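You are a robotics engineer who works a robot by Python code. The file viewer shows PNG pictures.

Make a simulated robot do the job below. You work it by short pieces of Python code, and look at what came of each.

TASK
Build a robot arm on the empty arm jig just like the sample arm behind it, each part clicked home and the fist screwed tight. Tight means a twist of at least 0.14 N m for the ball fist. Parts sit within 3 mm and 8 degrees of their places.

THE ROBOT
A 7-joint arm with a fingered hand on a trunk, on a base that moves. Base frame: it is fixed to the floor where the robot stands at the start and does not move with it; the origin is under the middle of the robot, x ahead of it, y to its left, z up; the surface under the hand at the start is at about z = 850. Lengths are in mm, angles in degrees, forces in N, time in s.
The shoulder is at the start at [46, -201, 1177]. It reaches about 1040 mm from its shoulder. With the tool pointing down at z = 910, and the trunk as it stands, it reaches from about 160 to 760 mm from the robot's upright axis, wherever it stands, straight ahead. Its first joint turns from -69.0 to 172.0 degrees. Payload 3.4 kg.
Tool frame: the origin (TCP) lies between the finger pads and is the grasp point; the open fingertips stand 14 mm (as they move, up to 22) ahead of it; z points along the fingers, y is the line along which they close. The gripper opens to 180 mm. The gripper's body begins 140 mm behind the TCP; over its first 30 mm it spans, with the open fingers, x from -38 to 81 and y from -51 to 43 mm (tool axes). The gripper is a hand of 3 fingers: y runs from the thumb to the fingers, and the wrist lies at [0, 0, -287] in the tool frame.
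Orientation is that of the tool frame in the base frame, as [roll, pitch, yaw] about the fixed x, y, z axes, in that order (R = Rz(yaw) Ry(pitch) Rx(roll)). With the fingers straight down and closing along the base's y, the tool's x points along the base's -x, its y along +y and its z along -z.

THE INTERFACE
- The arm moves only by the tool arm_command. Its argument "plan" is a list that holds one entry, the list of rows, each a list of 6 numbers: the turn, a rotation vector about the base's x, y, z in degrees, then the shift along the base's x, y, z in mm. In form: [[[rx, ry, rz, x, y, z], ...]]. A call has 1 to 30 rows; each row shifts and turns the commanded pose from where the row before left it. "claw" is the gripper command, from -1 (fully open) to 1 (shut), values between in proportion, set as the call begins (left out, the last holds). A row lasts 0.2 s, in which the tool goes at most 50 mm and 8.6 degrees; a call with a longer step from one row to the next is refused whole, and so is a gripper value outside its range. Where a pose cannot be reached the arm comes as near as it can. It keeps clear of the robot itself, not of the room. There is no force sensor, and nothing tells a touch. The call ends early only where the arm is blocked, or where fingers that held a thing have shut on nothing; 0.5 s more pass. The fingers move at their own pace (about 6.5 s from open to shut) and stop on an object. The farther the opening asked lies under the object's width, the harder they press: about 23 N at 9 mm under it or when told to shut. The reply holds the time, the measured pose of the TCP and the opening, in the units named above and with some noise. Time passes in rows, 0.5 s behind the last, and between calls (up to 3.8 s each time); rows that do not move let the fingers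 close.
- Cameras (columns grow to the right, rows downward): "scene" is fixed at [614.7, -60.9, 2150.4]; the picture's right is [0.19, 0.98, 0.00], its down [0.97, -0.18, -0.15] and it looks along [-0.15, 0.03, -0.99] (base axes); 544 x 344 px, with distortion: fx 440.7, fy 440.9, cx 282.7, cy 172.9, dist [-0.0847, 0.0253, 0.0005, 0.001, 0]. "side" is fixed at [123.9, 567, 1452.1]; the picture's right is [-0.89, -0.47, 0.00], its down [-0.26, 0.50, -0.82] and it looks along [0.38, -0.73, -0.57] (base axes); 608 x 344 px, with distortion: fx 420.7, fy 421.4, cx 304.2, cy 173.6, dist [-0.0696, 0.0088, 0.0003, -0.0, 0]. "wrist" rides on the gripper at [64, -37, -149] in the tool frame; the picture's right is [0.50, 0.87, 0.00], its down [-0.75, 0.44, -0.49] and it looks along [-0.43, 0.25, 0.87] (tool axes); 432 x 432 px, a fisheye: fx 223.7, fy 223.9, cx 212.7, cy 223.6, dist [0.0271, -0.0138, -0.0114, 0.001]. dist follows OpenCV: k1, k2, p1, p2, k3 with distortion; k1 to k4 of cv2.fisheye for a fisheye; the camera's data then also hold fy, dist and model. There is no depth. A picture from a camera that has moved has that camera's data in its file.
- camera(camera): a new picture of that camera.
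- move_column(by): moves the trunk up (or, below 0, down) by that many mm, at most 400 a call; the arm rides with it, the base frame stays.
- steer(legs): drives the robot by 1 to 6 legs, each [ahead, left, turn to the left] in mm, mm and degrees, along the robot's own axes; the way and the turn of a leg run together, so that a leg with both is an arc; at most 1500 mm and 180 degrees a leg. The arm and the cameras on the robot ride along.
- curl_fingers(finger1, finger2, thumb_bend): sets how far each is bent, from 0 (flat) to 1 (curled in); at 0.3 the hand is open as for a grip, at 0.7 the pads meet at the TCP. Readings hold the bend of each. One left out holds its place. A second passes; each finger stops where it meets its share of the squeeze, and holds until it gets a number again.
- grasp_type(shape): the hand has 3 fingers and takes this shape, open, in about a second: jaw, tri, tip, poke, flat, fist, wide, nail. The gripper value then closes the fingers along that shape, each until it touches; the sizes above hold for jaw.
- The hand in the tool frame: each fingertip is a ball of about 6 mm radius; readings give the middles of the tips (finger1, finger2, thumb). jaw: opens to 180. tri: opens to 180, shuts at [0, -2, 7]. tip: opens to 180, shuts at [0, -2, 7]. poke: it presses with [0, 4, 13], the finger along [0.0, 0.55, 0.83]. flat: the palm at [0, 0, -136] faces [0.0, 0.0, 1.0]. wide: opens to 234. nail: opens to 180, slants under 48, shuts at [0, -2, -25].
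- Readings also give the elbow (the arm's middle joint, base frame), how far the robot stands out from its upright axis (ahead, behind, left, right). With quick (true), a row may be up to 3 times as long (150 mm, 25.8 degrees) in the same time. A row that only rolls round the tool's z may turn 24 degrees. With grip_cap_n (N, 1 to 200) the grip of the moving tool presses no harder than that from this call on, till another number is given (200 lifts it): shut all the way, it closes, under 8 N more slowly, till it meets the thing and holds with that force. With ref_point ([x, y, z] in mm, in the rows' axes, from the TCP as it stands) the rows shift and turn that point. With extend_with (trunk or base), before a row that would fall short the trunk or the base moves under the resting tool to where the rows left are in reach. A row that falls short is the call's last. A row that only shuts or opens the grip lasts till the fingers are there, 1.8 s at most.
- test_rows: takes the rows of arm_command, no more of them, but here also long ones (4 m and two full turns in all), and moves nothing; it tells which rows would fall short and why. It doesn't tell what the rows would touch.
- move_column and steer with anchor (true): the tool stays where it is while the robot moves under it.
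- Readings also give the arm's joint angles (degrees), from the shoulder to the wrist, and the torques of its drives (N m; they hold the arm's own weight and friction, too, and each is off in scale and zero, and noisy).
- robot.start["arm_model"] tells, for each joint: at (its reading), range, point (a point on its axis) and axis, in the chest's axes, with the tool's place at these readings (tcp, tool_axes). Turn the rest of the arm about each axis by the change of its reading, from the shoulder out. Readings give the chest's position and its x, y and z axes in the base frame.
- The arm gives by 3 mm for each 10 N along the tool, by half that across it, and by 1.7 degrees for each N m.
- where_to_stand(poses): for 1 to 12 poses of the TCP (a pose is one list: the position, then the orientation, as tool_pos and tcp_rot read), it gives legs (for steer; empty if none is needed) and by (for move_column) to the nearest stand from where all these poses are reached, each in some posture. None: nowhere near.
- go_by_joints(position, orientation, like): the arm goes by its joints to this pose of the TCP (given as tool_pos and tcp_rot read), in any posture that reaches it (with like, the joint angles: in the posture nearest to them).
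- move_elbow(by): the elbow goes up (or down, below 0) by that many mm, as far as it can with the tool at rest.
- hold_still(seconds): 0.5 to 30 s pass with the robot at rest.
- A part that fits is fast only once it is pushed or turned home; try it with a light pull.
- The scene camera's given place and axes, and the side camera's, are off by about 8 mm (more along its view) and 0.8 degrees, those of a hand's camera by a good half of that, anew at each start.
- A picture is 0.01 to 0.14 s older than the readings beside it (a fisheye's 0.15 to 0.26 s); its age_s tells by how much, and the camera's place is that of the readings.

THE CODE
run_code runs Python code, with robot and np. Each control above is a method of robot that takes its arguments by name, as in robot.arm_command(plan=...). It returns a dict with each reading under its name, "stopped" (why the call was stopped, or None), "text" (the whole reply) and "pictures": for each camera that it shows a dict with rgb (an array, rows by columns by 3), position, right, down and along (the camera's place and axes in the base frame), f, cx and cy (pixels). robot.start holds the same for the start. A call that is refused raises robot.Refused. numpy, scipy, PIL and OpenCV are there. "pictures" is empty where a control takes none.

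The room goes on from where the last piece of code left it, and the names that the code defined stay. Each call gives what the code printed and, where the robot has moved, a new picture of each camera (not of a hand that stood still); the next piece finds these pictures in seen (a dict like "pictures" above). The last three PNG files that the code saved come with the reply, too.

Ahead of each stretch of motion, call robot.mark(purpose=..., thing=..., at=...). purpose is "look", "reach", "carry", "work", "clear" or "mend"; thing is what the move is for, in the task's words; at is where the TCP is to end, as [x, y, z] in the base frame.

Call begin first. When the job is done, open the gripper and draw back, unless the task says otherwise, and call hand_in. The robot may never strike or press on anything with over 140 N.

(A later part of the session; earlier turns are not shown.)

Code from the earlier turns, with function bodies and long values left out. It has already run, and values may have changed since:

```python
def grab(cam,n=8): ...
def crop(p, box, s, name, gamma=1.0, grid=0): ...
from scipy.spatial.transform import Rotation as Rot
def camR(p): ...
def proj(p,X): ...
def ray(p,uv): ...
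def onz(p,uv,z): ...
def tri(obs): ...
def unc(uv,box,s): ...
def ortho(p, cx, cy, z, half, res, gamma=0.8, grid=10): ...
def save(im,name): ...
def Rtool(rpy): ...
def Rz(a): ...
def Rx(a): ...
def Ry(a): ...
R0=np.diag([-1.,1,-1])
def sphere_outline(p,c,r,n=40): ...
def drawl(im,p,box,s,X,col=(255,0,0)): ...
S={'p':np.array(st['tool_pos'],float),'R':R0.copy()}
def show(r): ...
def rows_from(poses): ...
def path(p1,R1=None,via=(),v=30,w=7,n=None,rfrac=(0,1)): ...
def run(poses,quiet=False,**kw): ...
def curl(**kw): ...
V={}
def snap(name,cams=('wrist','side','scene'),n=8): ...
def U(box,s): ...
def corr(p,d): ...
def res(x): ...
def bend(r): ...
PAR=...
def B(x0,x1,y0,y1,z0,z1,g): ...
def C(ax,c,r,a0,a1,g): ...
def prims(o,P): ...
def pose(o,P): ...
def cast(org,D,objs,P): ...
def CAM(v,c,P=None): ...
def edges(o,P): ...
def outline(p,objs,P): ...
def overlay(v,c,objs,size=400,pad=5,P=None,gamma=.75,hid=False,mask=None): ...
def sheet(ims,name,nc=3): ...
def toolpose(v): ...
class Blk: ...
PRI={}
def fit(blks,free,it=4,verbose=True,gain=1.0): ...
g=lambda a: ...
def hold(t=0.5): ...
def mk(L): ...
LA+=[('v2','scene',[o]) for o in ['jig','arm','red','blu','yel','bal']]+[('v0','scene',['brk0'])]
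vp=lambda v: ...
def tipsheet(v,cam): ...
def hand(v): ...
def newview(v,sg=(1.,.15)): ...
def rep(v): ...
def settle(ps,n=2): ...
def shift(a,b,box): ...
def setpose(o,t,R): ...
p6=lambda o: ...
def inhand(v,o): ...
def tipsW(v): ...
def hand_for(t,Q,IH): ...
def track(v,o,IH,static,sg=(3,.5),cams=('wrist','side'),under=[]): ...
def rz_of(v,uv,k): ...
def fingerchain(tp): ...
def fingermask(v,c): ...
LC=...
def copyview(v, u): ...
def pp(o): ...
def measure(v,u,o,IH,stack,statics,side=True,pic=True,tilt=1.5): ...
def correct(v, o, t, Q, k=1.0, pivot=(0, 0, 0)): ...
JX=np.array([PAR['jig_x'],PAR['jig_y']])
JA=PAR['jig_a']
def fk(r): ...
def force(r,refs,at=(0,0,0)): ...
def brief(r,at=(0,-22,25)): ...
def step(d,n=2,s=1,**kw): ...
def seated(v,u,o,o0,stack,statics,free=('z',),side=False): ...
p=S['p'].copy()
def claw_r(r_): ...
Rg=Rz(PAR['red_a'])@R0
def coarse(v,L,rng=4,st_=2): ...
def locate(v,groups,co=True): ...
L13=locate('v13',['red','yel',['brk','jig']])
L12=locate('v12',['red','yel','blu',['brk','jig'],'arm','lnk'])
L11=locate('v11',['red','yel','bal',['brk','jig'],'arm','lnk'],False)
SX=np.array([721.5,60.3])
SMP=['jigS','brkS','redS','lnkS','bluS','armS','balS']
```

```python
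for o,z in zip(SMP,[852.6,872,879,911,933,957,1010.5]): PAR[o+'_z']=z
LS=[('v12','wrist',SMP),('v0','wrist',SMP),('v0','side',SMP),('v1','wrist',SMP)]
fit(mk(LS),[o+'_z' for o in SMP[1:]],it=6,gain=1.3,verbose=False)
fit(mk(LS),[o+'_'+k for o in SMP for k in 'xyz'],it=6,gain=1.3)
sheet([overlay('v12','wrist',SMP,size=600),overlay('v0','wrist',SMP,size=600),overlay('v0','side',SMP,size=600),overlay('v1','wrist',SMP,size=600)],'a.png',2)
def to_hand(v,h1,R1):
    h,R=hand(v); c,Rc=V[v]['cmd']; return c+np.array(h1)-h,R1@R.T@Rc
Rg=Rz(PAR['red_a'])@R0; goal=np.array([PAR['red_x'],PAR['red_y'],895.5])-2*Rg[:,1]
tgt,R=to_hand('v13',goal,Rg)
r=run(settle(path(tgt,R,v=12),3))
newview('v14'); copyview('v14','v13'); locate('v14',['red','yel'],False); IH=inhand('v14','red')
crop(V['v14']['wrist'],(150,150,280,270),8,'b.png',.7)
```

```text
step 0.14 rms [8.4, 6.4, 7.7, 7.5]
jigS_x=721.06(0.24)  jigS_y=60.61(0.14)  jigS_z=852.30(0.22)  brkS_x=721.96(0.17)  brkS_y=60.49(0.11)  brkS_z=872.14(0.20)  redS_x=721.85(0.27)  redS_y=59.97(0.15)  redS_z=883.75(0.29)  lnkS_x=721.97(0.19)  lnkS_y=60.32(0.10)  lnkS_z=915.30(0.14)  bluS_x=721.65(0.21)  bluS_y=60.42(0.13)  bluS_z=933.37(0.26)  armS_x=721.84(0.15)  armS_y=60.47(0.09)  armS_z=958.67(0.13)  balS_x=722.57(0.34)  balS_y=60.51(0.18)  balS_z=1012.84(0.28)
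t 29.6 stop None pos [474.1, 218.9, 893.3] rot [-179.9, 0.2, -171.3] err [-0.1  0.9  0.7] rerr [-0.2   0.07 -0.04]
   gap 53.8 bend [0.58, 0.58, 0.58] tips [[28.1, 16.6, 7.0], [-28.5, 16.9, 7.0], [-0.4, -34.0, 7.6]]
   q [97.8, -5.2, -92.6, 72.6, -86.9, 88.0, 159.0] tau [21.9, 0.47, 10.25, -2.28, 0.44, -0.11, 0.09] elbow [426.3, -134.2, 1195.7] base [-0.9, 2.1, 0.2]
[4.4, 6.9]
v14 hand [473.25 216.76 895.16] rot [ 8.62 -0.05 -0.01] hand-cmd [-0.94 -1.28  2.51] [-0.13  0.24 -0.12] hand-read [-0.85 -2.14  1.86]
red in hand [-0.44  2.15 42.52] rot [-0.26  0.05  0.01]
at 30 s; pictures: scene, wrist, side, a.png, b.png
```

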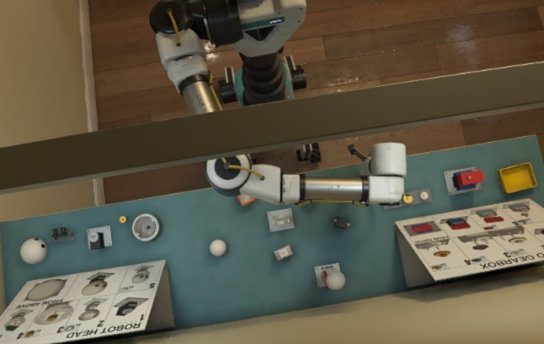

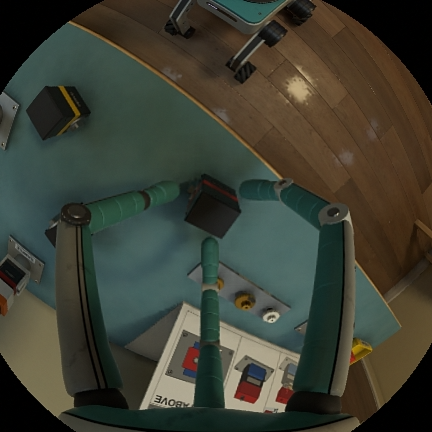

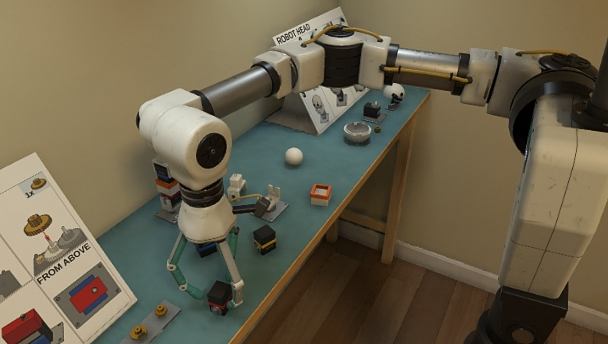

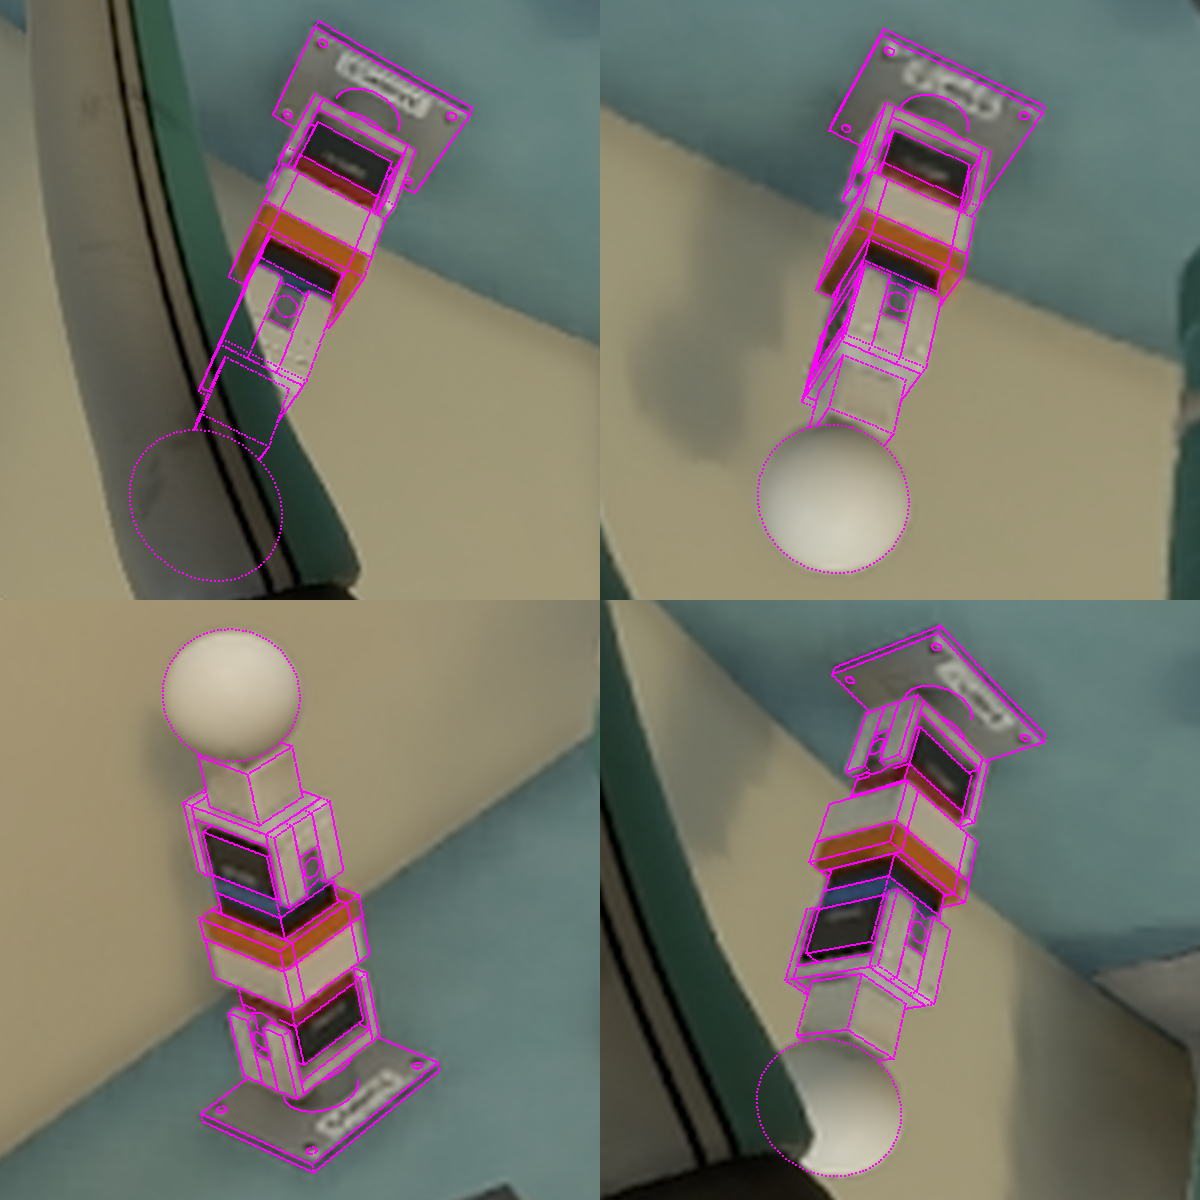

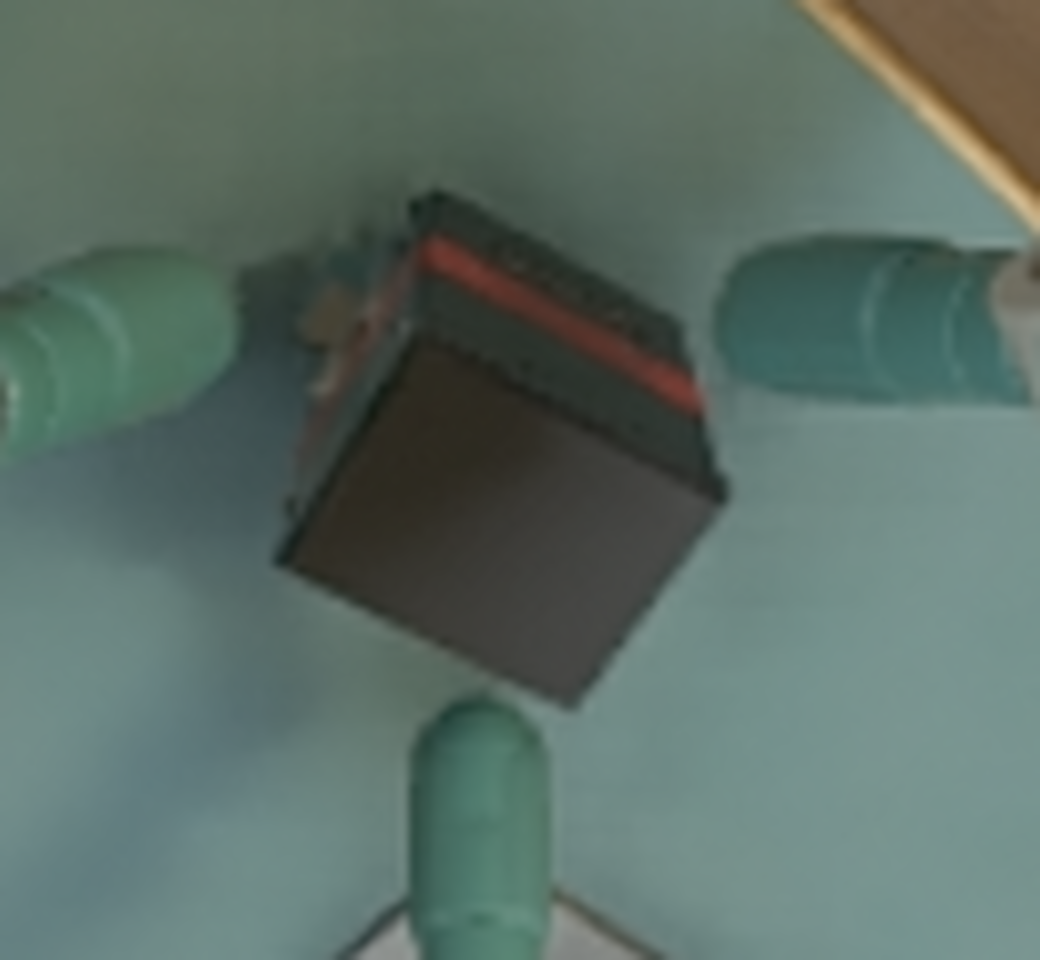

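```python
r=run([(S['p'].copy(),S['R'])],claw=1,grip_cap_n=16)
IH=measure('v15','v14','red15',IH,[],['yel'],tilt=3)
crop(V['v15']['wrist'],(150,150,280,270),8,'a.png',.7)
```

```text
t 31.2 stop None pos [474.2, 218.8, 893.3] rot [-179.9, 0.2, -171.3] err [0.  0.8 0.7] rerr [-0.2   0.07 -0.04]
   gap 29.2 bend [0.64, 0.64, 0.64] tips [[18.6, 10.1, 7.6], [-18.2, 8.7, 7.4], [0.4, -17.1, 6.1]]
   q [97.8, -5.2, -92.6, 72.6, -86.9, 88.0, 159.0] tau [21.95, -0.22, 10.4, -2.25, 0.49, -0.11, 0.04] elbow [426.3, -134.2, 1195.7] base [-0.9, 2.1, 0.2]
rms [6.6, 4.4, 7.1]
v15 hand [473.22 216.48 895.04] rot [ 8.67 -0.22  0.04] hand-cmd [-0.96 -1.57  2.39] [-0.09  0.07 -0.07] hand-read [-0.98 -2.32  1.74]
red15 [474.36 217.09 852.23   6.59  -3.54  -0.28]
red15 in hand [-1.05  0.43 42.81] rot [-2.05  0.48 -3.55]
at 31 s; pictures: scene, wrist, side, b.png, a.png
```

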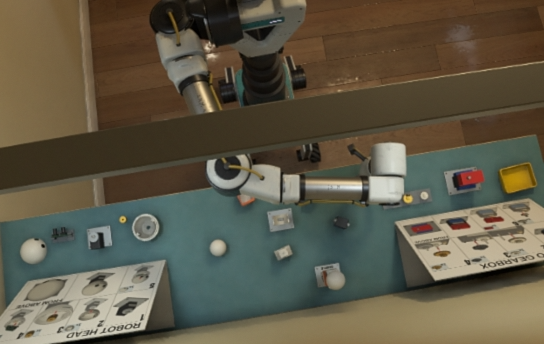

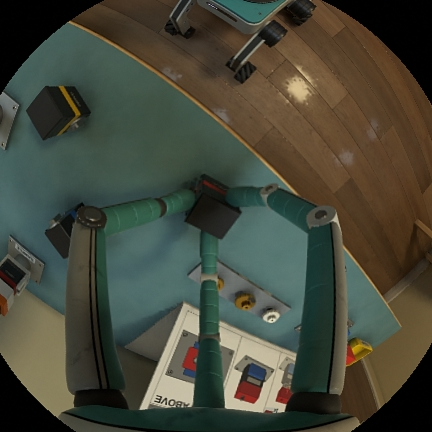

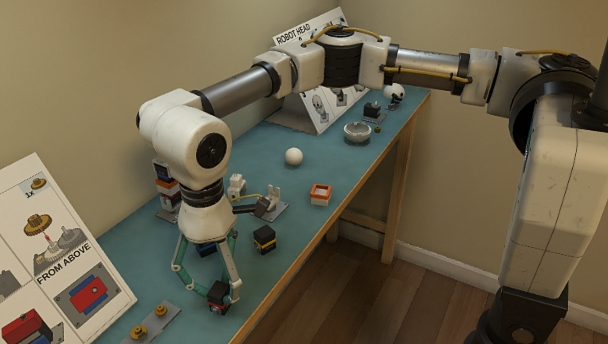

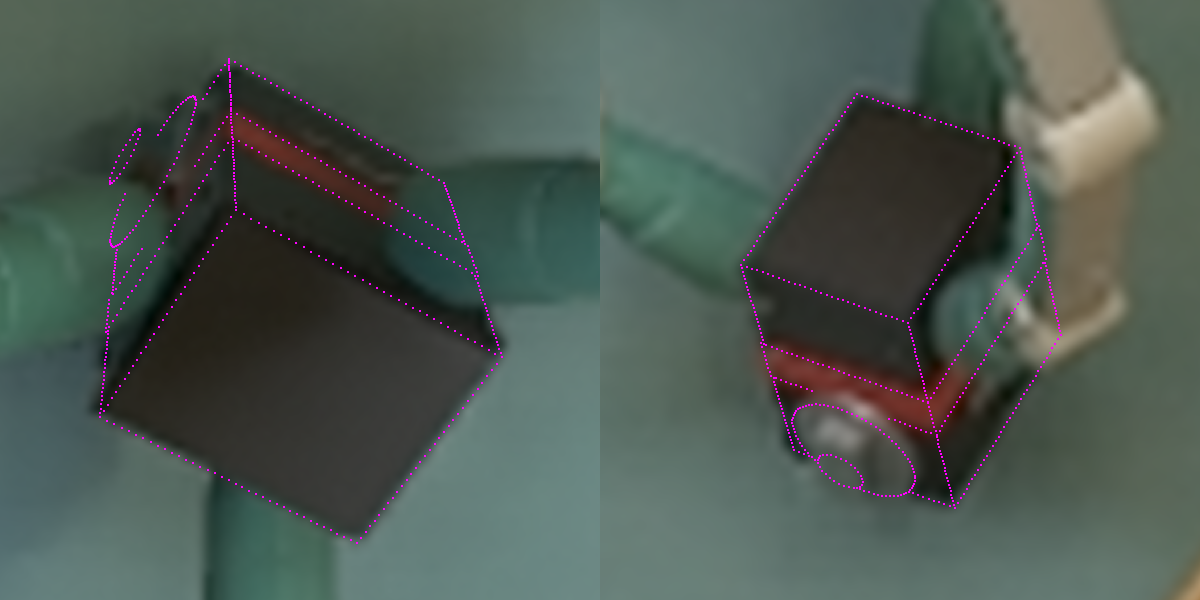

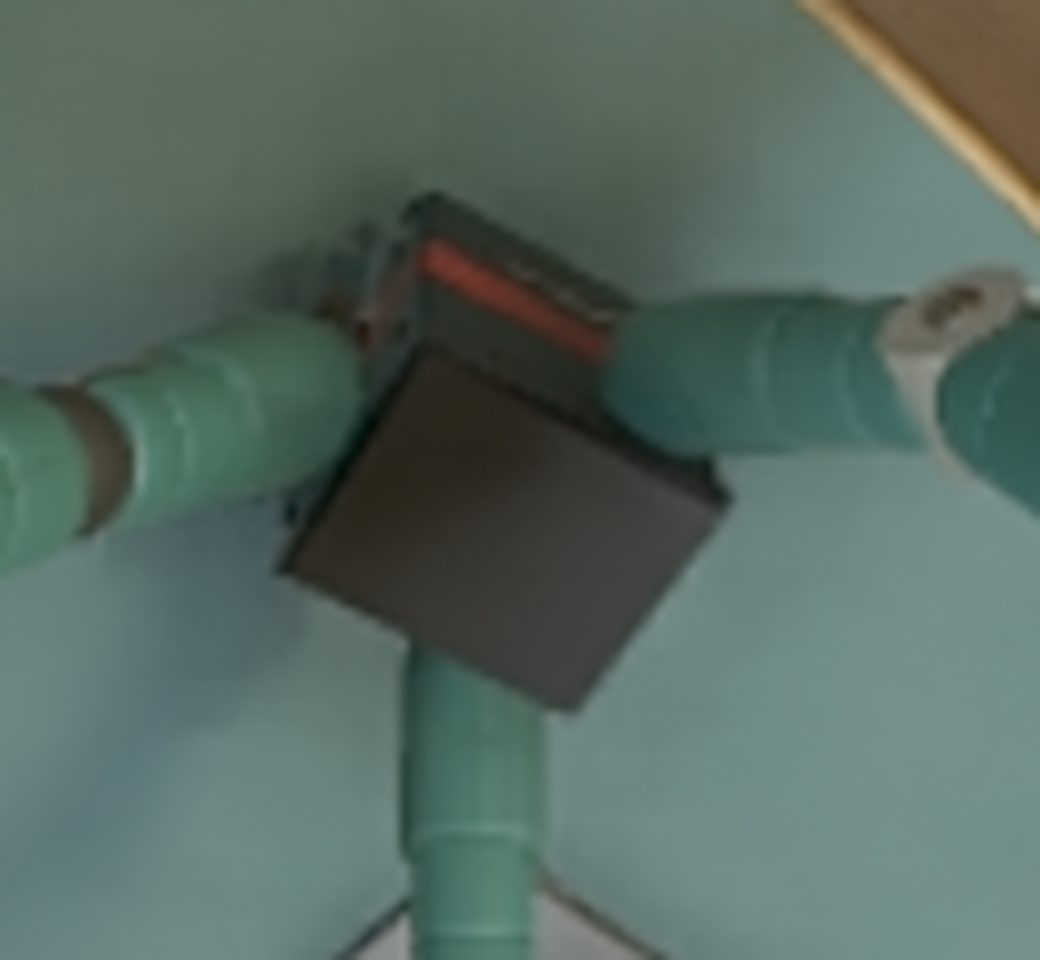

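```python
JX=np.array([539.85,-43.05]); JA=-1.77
h,R=hand_for([*JX,910],Rz(JA),IH); print(h)
tgt=h-[-.3,2,3.2]
robot.mark(purpose='carry',thing='red servo',at=(h-[0,0,28]).tolist())
r=run(settle(path(tgt,R,via=[S['p']+[0,0,82],tgt+[0,0,26]],v=24,rfrac=(.1,.9)),3))
def measure(v,u,o,IH,stack,statics,side=True,pic=True,tilt=1.5,co=False,free=None):
    newview(v); copyview(v,u)
    L=[(v,'wrist',[s_]) for s_ in statics]
    if co: coarse(v,L)
    if L: fit(mk(L),vp(v),it=8,gain=1.3,verbose=False)
    h,R=hand(v); setpose(o,h+R@IH[0],R@IH[1]); print('predicted',end=' '); pp(o)
    for n in p6(o): PRI[n]=(PAR[n],tilt if n[-2:] in('rx','ry') else 3)
    L+=[(v,'wrist',[o]+stack)]+([(v,'side',[o]+stack)] if side else [])
    for k in range(2): bl=mk(L); fit(bl,vp(v)+p6(o),it=7,gain=1.3,verbose=False)
    print('rms',[round(float(b.rms),1) for b in bl]); rep(v); pp(o); V[v]['L']=L
    if pic: sheet([overlay(v,'wrist',[o]+stack,size=600,pad=4),overlay(v,'side',[o]+stack,size=600,pad=4)],'b.png',2)
    return inhand(v,o)
IH=measure('v16','v11','red16',IH,['brk','jig'],['arm','lnk','bal','yel'],co=True)
save(np.hstack([crop(V['v16']['wrist'],(150,125,260,245),6,None,.7),crop(V['v16']['side'],(245,162,295,222),12,None,.7)]),'a.png')
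```

```text
[538.46 -46.13 952.69]
t 35.6 stop None pos [540.8, -47.6, 951.5] rot [176.1, 0.4, -179.5] err [2.  0.5 2. ] rerr [0.35 0.08 0.22]
   gap 29.6 bend [0.64, 0.64, 0.64] tips [[18.1, 10.5, 6.3], [-16.9, 10.0, 7.2], [0.4, -17.1, 6.1]]
   q [99.7, 33.1, -87.3, 92.5, -84.5, 91.7, 149.3] tau [22.22, -0.51, 11.32, -1.85, 0.76, -0.28, 0.15] elbow [382.4, -384.3, 1205.3] base [-0.9, 2.1, 0.2]
predicted red16 [541.13 -44.47 909.82  -1.66  -0.1    0.15]
rms [5.7, 5.6, 4.1, 5.7, 4.8, 6.7]
v16 hand [540.01 -47.34 952.45] rot [ 0.4  -0.21  3.39] hand-cmd [1.25 0.79 2.96] [-0.15  0.25  0.1 ] hand-read [-0.79  0.26  0.95]
red16 [541.25 -43.33 910.65  -0.86   0.11   0.41]
red16 in hand [-1.1   1.52 41.98] rot [-1.25  0.64 -3.28]
at 36 s; pictures: scene, wrist, side, b.png, a.png
```

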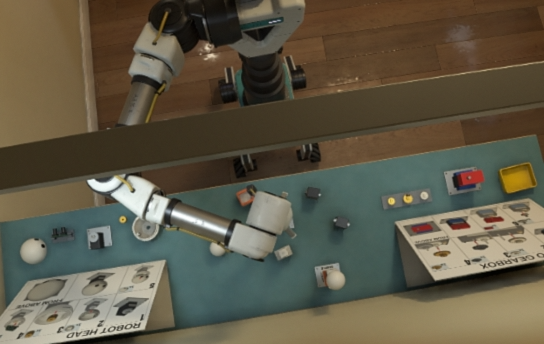

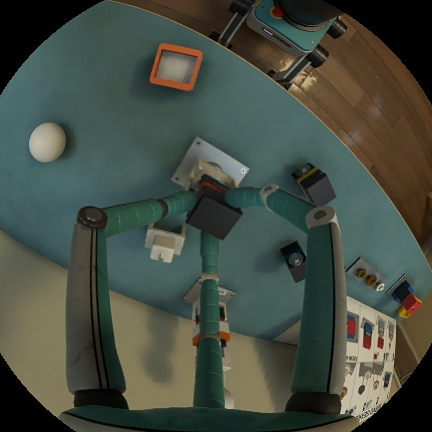

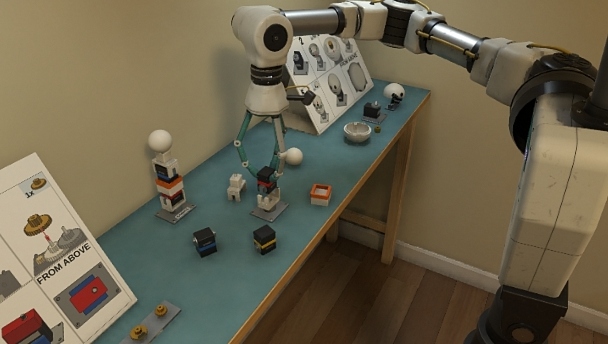

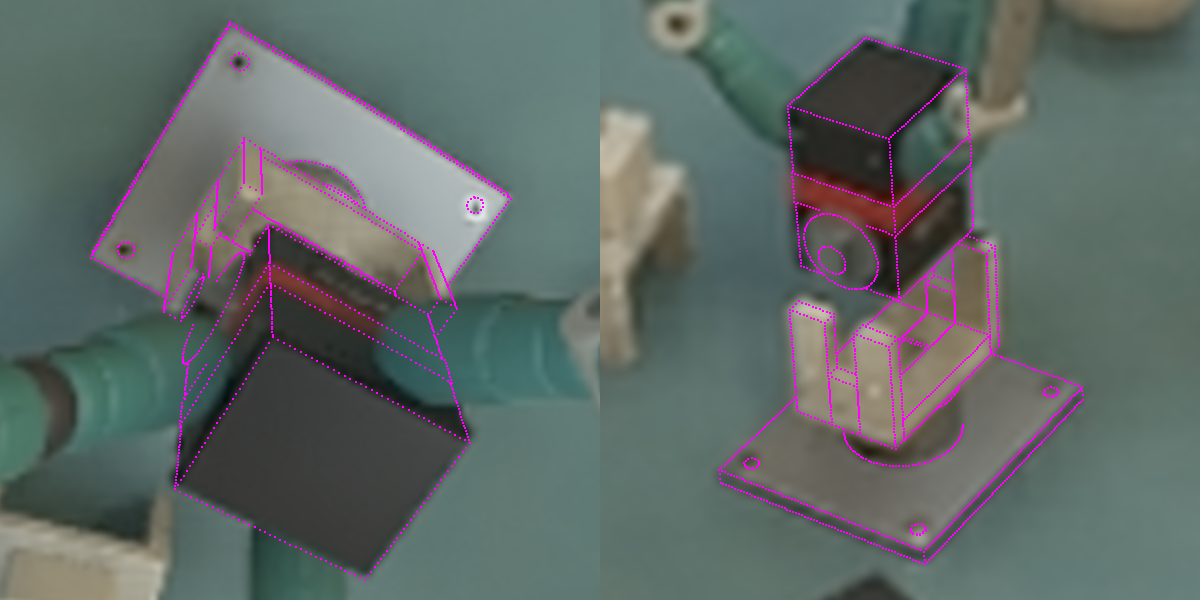

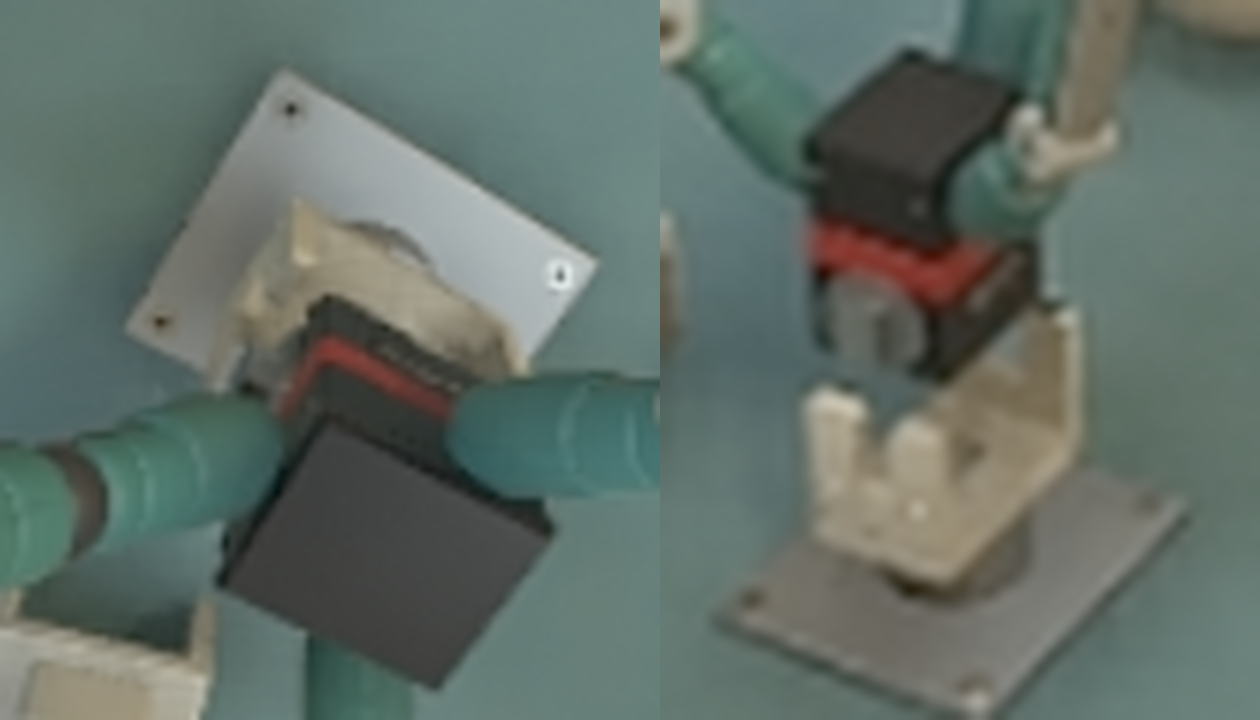

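```python
prims_old=prims
PAR.update(srv_pw=7.,srv_ph=10.5)
def prims(o,P):
    q=prims_old(o,P)
    if o[:3] in('red','yel','blu'):
        z=q[3][2][1]; l=P['srv_L']/2+P['srv_pl']; q[3]=B(-P['srv_pw']/2,P['srv_pw']/2,-l,l,z-P['srv_ph']/2,z+P['srv_ph']/2,3)
    return q
Ls=[a for a in LA+LC+L11+L12+L13 if a[2][0] in('red','yel','blu') and a[1]!='scene']+[('v14','wrist',['red']),('v14','wrist',['yel'])]
fit(mk(Ls),[n for n in PAR if n.startswith('srv_') and n!='srv_pr'],it=8,gain=1.2)
fit(mk(V['v16']['L']),vp('v16')+p6('red16'),it=8,gain=1.2,verbose=False); pp('red16'); IH=inhand('v16','red16')
tgt,R=correct('v16','red16',[*JX,905],Rz(JA),0.8)
r=run(settle(path(tgt,R,n=3),3))
IH=measure('v17','v16','red17',IH,['brk','jig'],['arm','lnk','bal','yel'])
save(np.hstack([crop(V['v17']['wrist'],(150,125,260,245),6,None,.7),crop(V['v17']['side'],(245,162,295,222),12,None,.7)]),'a.png')
```

```text
step 0.03 rms [4.8, 4.7, 5.4, 5.0, 5.0, 6.5, 6.2, 6.6, 5.3, 8.3, 7.7, 5.4, 6.2, 6.3, 5.7, 5.1, 5.6, 4.4, 6.2, 4.3, 6.5]
srv_L=32.47(0.03)  srv_W=27.29(0.03)  srv_H=45.23(0.04)  srv_b0=18.80(0.07)  srv_b1=27.15(0.06)  srv_hz=10.74(0.06)  srv_hr=10.09(0.04)  srv_ht=2.48(0.07)  srv_pl=6.70(0.08)  srv_bo=0.28(0.03)  srv_pw=7.13(0.13)  srv_ph=13.38(0.22)
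red16 [541.25 -42.97 910.42  -0.54   0.58   0.48]
red16 in hand [-1.12  1.88 42.21] rot [-0.94  0.71 -2.81]
shift [-1.75  0.29 -5.39] turn [-0.47 -0.38 -0.99]
t 36.9 stop None pos [536.8, -46.1, 943.8] rot [176.6, 0.8, 179.5] err [-0.2  1.7 -0.3] rerr [0.32 0.06 0.2 ]
   gap 28.3 bend [0.64, 0.64, 0.64] tips [[18.1, 10.5, 6.3], [-16.9, 10.0, 7.2], [0.4, -17.1, 6.1]]
   q [99.4, 33.1, -87.7, 93.5, -85.4, 91.2, 151.1] tau [21.97, -0.67, 10.77, -2.71, 0.51, -0.22, 0.07] elbow [385.3, -384.4, 1204.8] base [-0.9, 2.1, 0.2]
predicted red17 [539.66 -42.   904.19  -1.49   0.53   0.06]
rms [5.3, 5.6, 3.7, 5.3, 4.8, 6.3]
v17 hand [538.04 -46.24 946.27] rot [-0.53 -0.67  3.33] hand-cmd [1.02 1.6  2.17] [0.26 0.22 0.14] hand-read [ 1.24 -0.14  2.47]
red17 [539.17 -41.83 904.85  -1.08   1.46   0.14]
red17 in hand [-0.63  2.   41.61] rot [-0.54  0.79 -1.87]
at 37 s; pictures: scene, wrist, side, b.png, a.png
```

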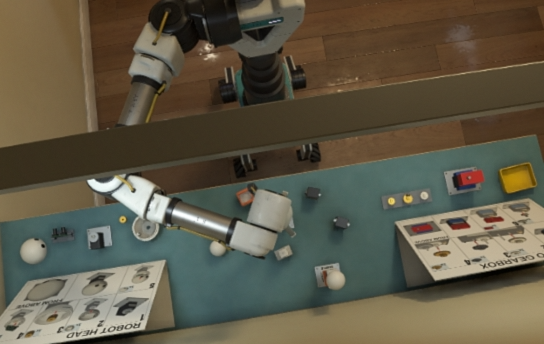

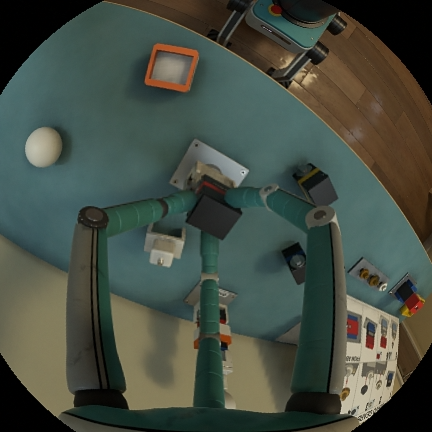

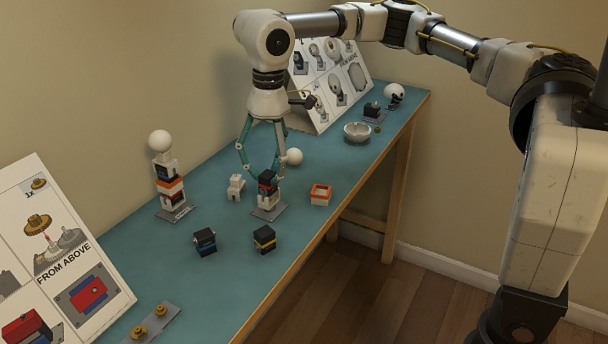

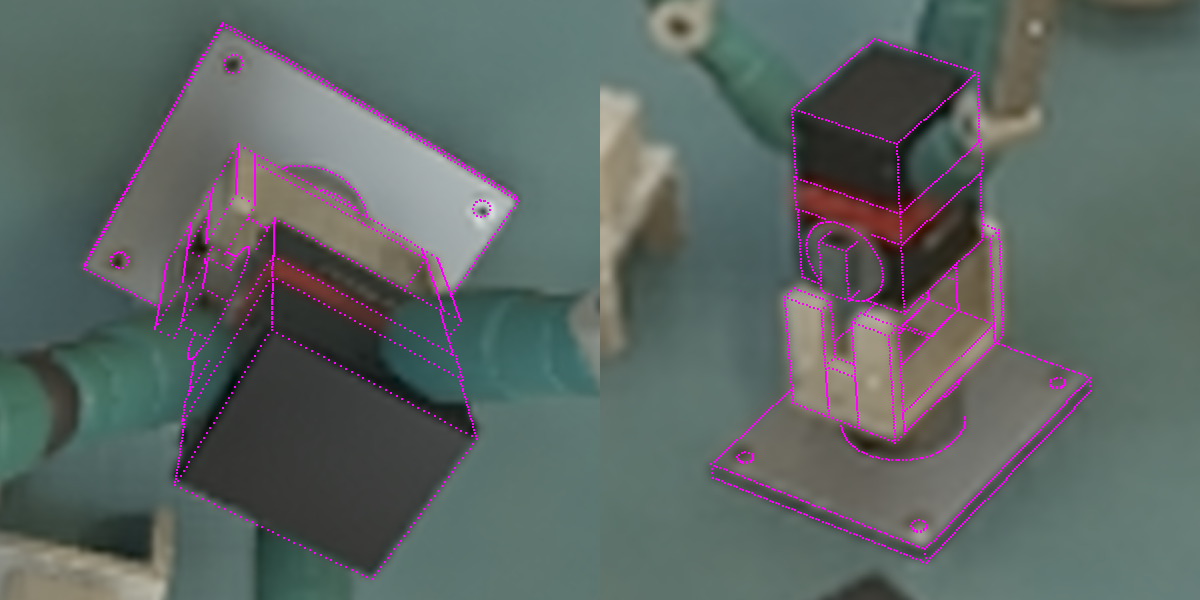

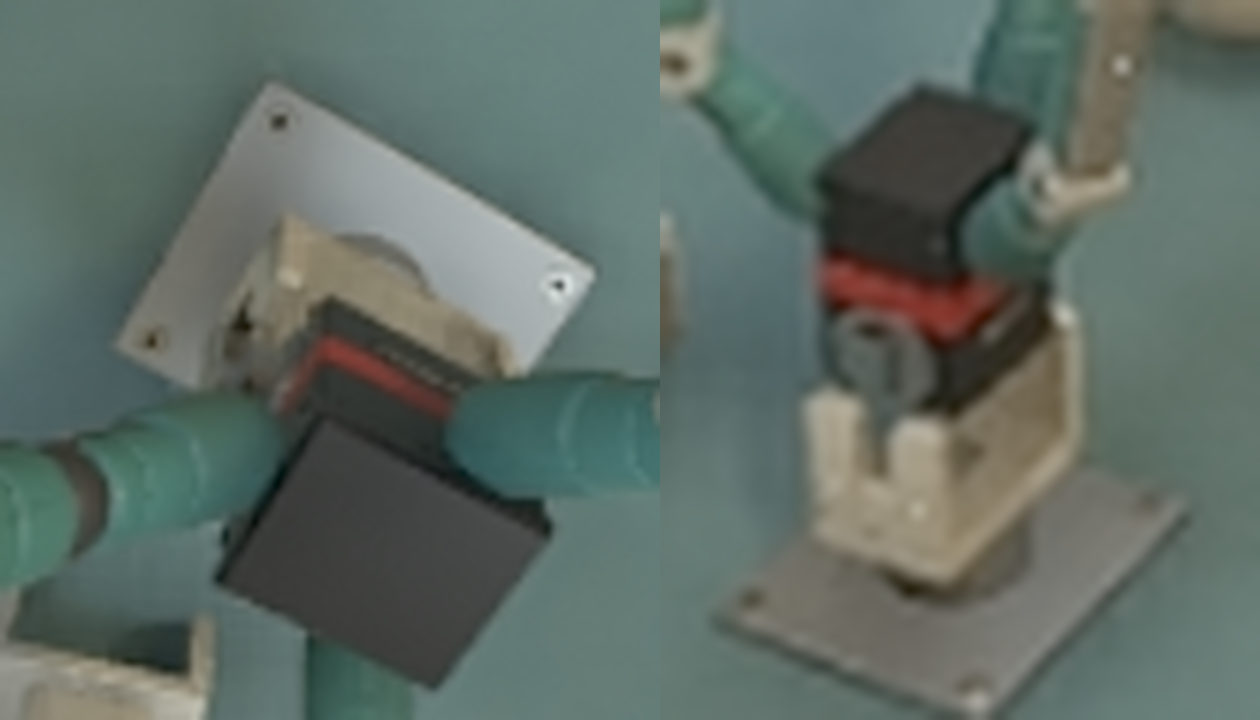

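```python
REF=[V['v16']['r'],V['v17']['r']]
def brief(r,at=(0,0,30)): print('t',r['time_s'],'cmd',S['p'],'pos',r['tool_pos'],'err',np.round(np.array(r['tool_pos'])-S['p'],1),'F',force(r,REF,at).round(1),'tips',r['fingertips'],r['stopped'])
robot.mark(purpose='work',thing='red servo',at=[538,-47,922])
p=S['p'].copy(); R=S['R']
ps=[(p+[0.4,-1.1,-.5],R),(p+[0.4,-1.1,-2.5],R),(p+[0.3,-1.1,-5],R),(p+[0.3,-1.1,-8],R),(p+[0.3,-1.1,-11],R)]
r=run(settle(ps,2),quiet=True); brief(r)
IH=measure('v18','v17','red18',IH,['brk','jig'],['arm','lnk','bal','yel'])
save(np.hstack([crop(V['v18']['wrist'],(150,125,260,245),6,None,.7),crop(V['v18']['side'],(245,162,295,222),12,None,.7)]),'a.png')
```

```text
t 38.5 cmd [537.31 -48.94 933.1 ] pos [536.6, -48.5, 935.5] err [-0.7  0.4  2.4] F [-0.8 -2.1  5.8] tips [[18.2, 8.6, 6.1], [-17.1, 10.1, 6.0], [-0.1, -17.9, 7.4]] None
predicted red18 [538.8  -44.01 897.02  -1.04   1.68  -0.07]
rms [4.8, 5.8, 3.9, 4.8, 4.6, 6.6]
v18 hand [537.47 -48.52 938.41] rot [-0.47 -0.9   3.53] hand-cmd [0.16 0.42 5.31] [ 0.46 -0.01  0.18] hand-read [ 0.87 -0.02  2.91]
red18 [538.86 -42.94 897.36   0.16   4.31  -1.46]
red18 in hand [-0.71  3.05 41.33] rot [ 0.68 -0.56  0.79]
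at 39 s; pictures: scene, wrist, side, b.png, a.png
```

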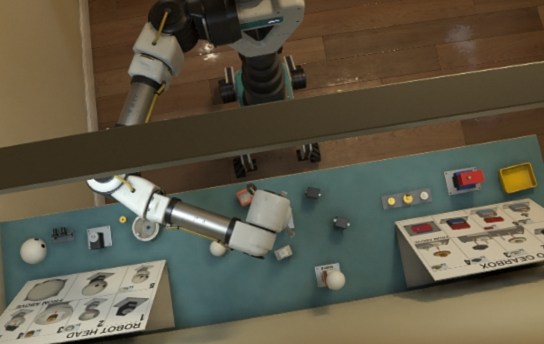

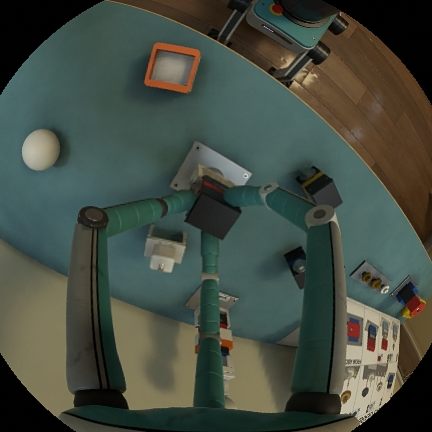

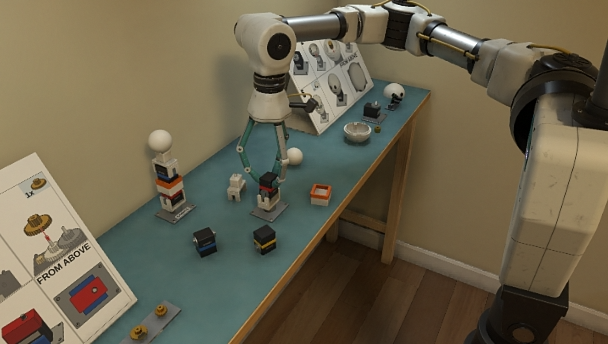

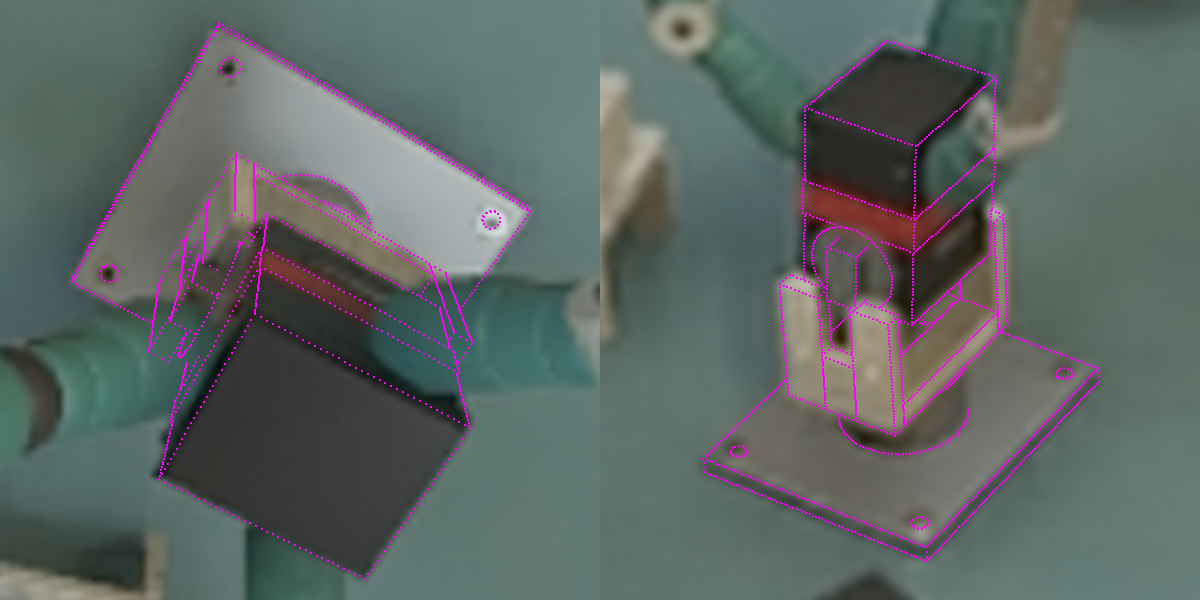

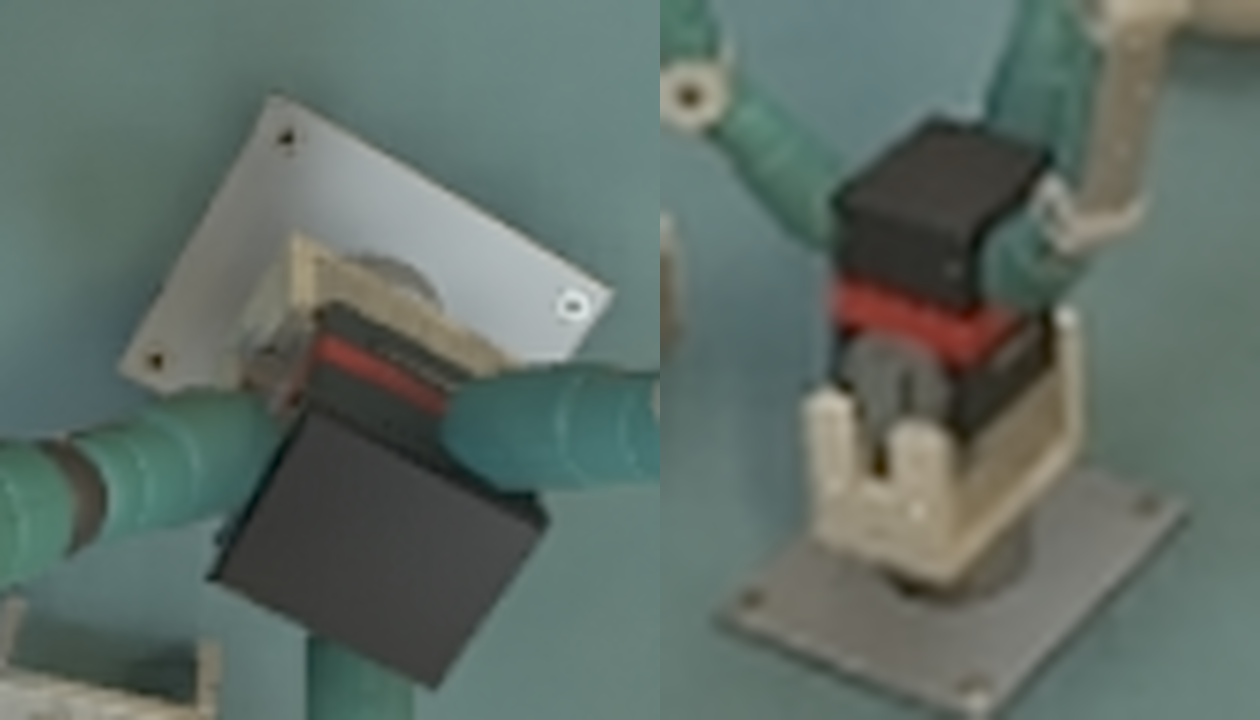

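```python
robot.mark(purpose='mend',thing='red servo',at=[538,-47,936])
t0,Q0=pose('red18',PAR); piv=t0+Q0@[0,0,5]; h,Rh=hand('v18')
dR=Rot.from_rotvec([-1.8,0.8,-1.7],degrees=True).as_matrix()
d=piv+[0.9,0,0]+dR@(h-piv)-h; print(d)
p=S['p'].copy(); R=S['R']
ps=[(p+[0,0,2.2],R),(p+d+[0,0,2.4],dR@R)]
r=run(settle(ps,3),quiet=True); brief(r)
IH=measure('v19','v18','red19',IH,['brk','jig'],['arm','lnk','bal','yel'],tilt=3)
save(np.hstack([crop(V['v19']['wrist'],(150,125,260,245),6,None,.7),crop(V['v19']['side'],(245,162,295,222),12,None,.7)]),'a.png')
```

```text
[1.27 1.17 0.16]
t 39.6 cmd [538.58 -47.77 935.66] pos [537.1, -48.3, 937.2] err [-1.5 -0.5  1.5] F [-0.8 -1.   3.2] tips [[19.2, 9.5, 6.5], [-16.5, 9.9, 5.3], [-0.1, -17.9, 7.4]] None
predicted red19 [538.91 -43.19 897.96  -1.63   2.22  -0.76]
rms [4.9, 5.7, 3.8, 4.6, 4.6, 6.7]
v19 hand [537.94 -47.17 939.18] rot [-2.3  -0.18  1.42] hand-cmd [-0.64  0.6   3.52] [ 0.17 -0.02  0.08] hand-read [0.84 1.13 1.98]
red19 [538.7  -42.64 898.14   0.24   3.07  -0.8 ]
red19 in hand [-0.5   3.53 41.14] rot [ 2.56 -0.55  1.67]
at 40 s; pictures: scene, wrist, side, b.png, a.png
```

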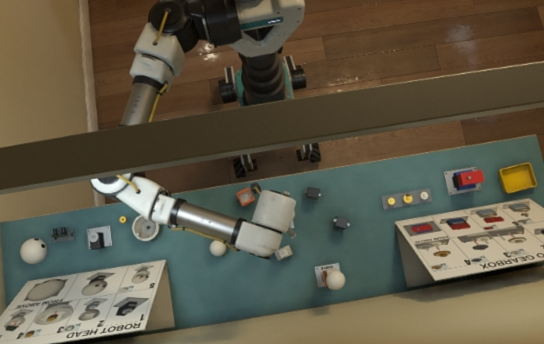

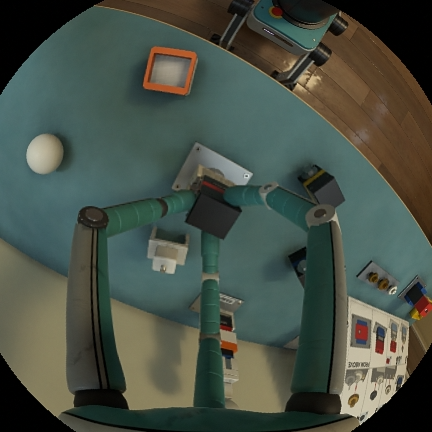

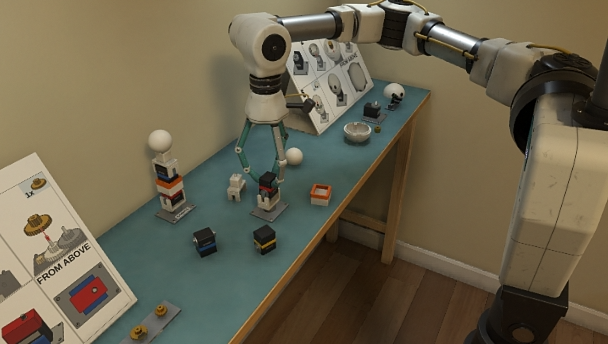

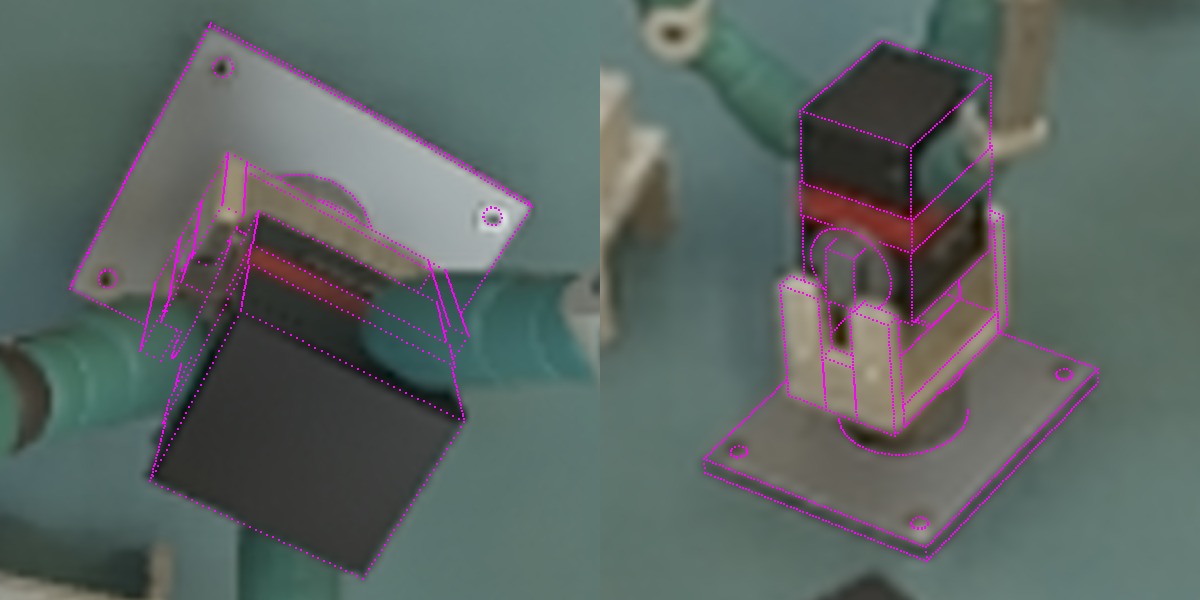

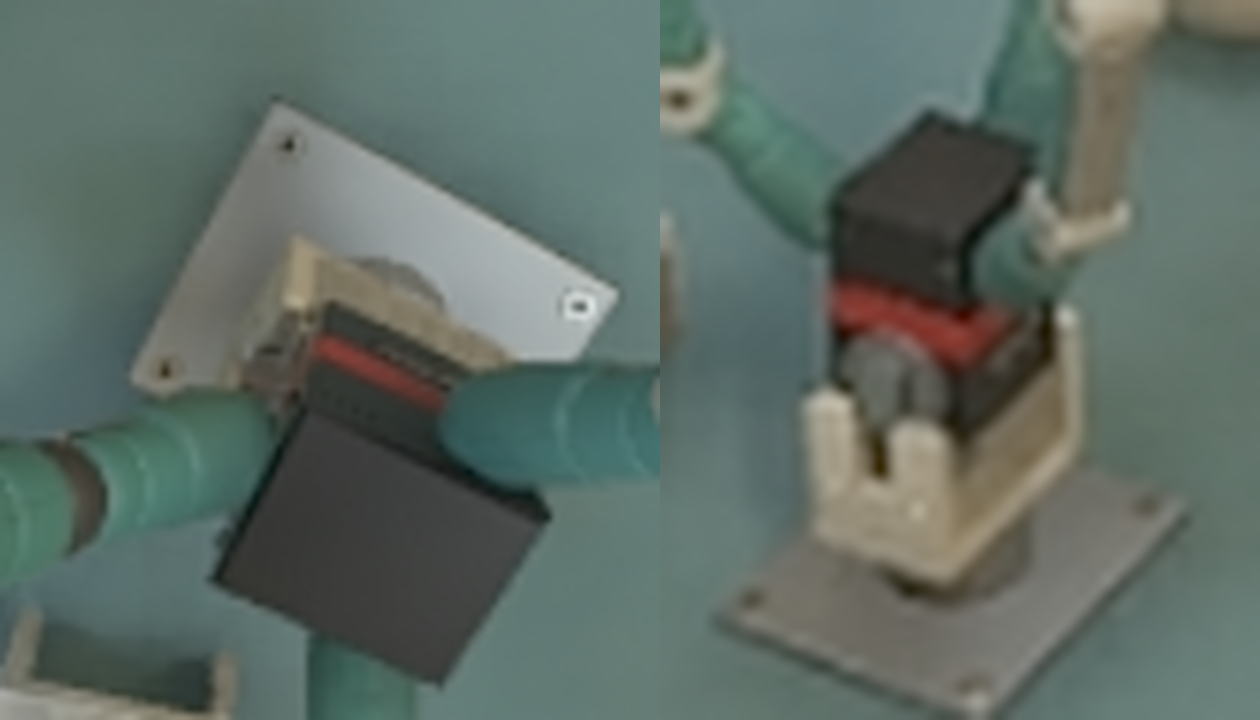

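```python
r=step([0.4,0,2.6],n=1,s=3)
IH=measure('v20','v19','red20',IH,['brk','jig'],['arm','lnk','bal','yel'],tilt=3)
def two(v,bw=(150,125,260,245),bs=(245,162,295,222)): save(np.hstack([crop(V[v]['wrist'],bw,6,None,.7),crop(V[v]['side'],bs,12,None,.7)]),'a.png')
two('v20')
def lugs(o):
    t,Q=pose(o,PAR); print('lugs rel. slots',((np.array([[0,21,4],[0,-21,4]])@Q.T+t-[*JX,0])@Rz(JA)).round(2).tolist())
for o in ['red17','red18','red19','red20']: lugs(o)
```

```text
t 40.9 cmd [538.98 -47.77 938.26] pos [538.5, -47.3, 938.4] err [-0.5  0.5  0.1] F [-1.  -0.3 -0.5] tips [[16.3, 11.0, 6.1], [-19.9, 8.3, 6.9], [0.5, -17.3, 6.4]] None
predicted red20 [539.83 -42.09 900.3    0.24   3.    -0.7 ]
rms [5.0, 5.6, 3.9, 4.8, 4.5, 7.4]
v20 hand [539.12 -46.55 941.38] rot [-2.3  -0.08  1.37] hand-cmd [0.14 1.22 3.13] [0.11 0.08 0.08] hand-read [0.62 0.75 2.98]
red20 [540.54 -42.64 899.31  -7.78   0.98   1.66]
red20 in hand [-1.25  2.96 42.16] rot [-5.49  1.73 -0.46]
lugs rel. slots [[-0.95, 22.09, 909.39], [-0.45, -19.9, 908.32]]
lugs rel. slots [[-1.82, 20.71, 902.93], [-0.36, -21.15, 899.77]]
lugs rel. slots [[-1.95, 21.12, 903.26], [-0.46, -20.8, 901.01]]
lugs rel. slots [[3.0, 21.25, 903.58], [-1.4, -20.51, 903.04]]
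at 41 s; pictures: scene, wrist, side, b.png, a.png
```

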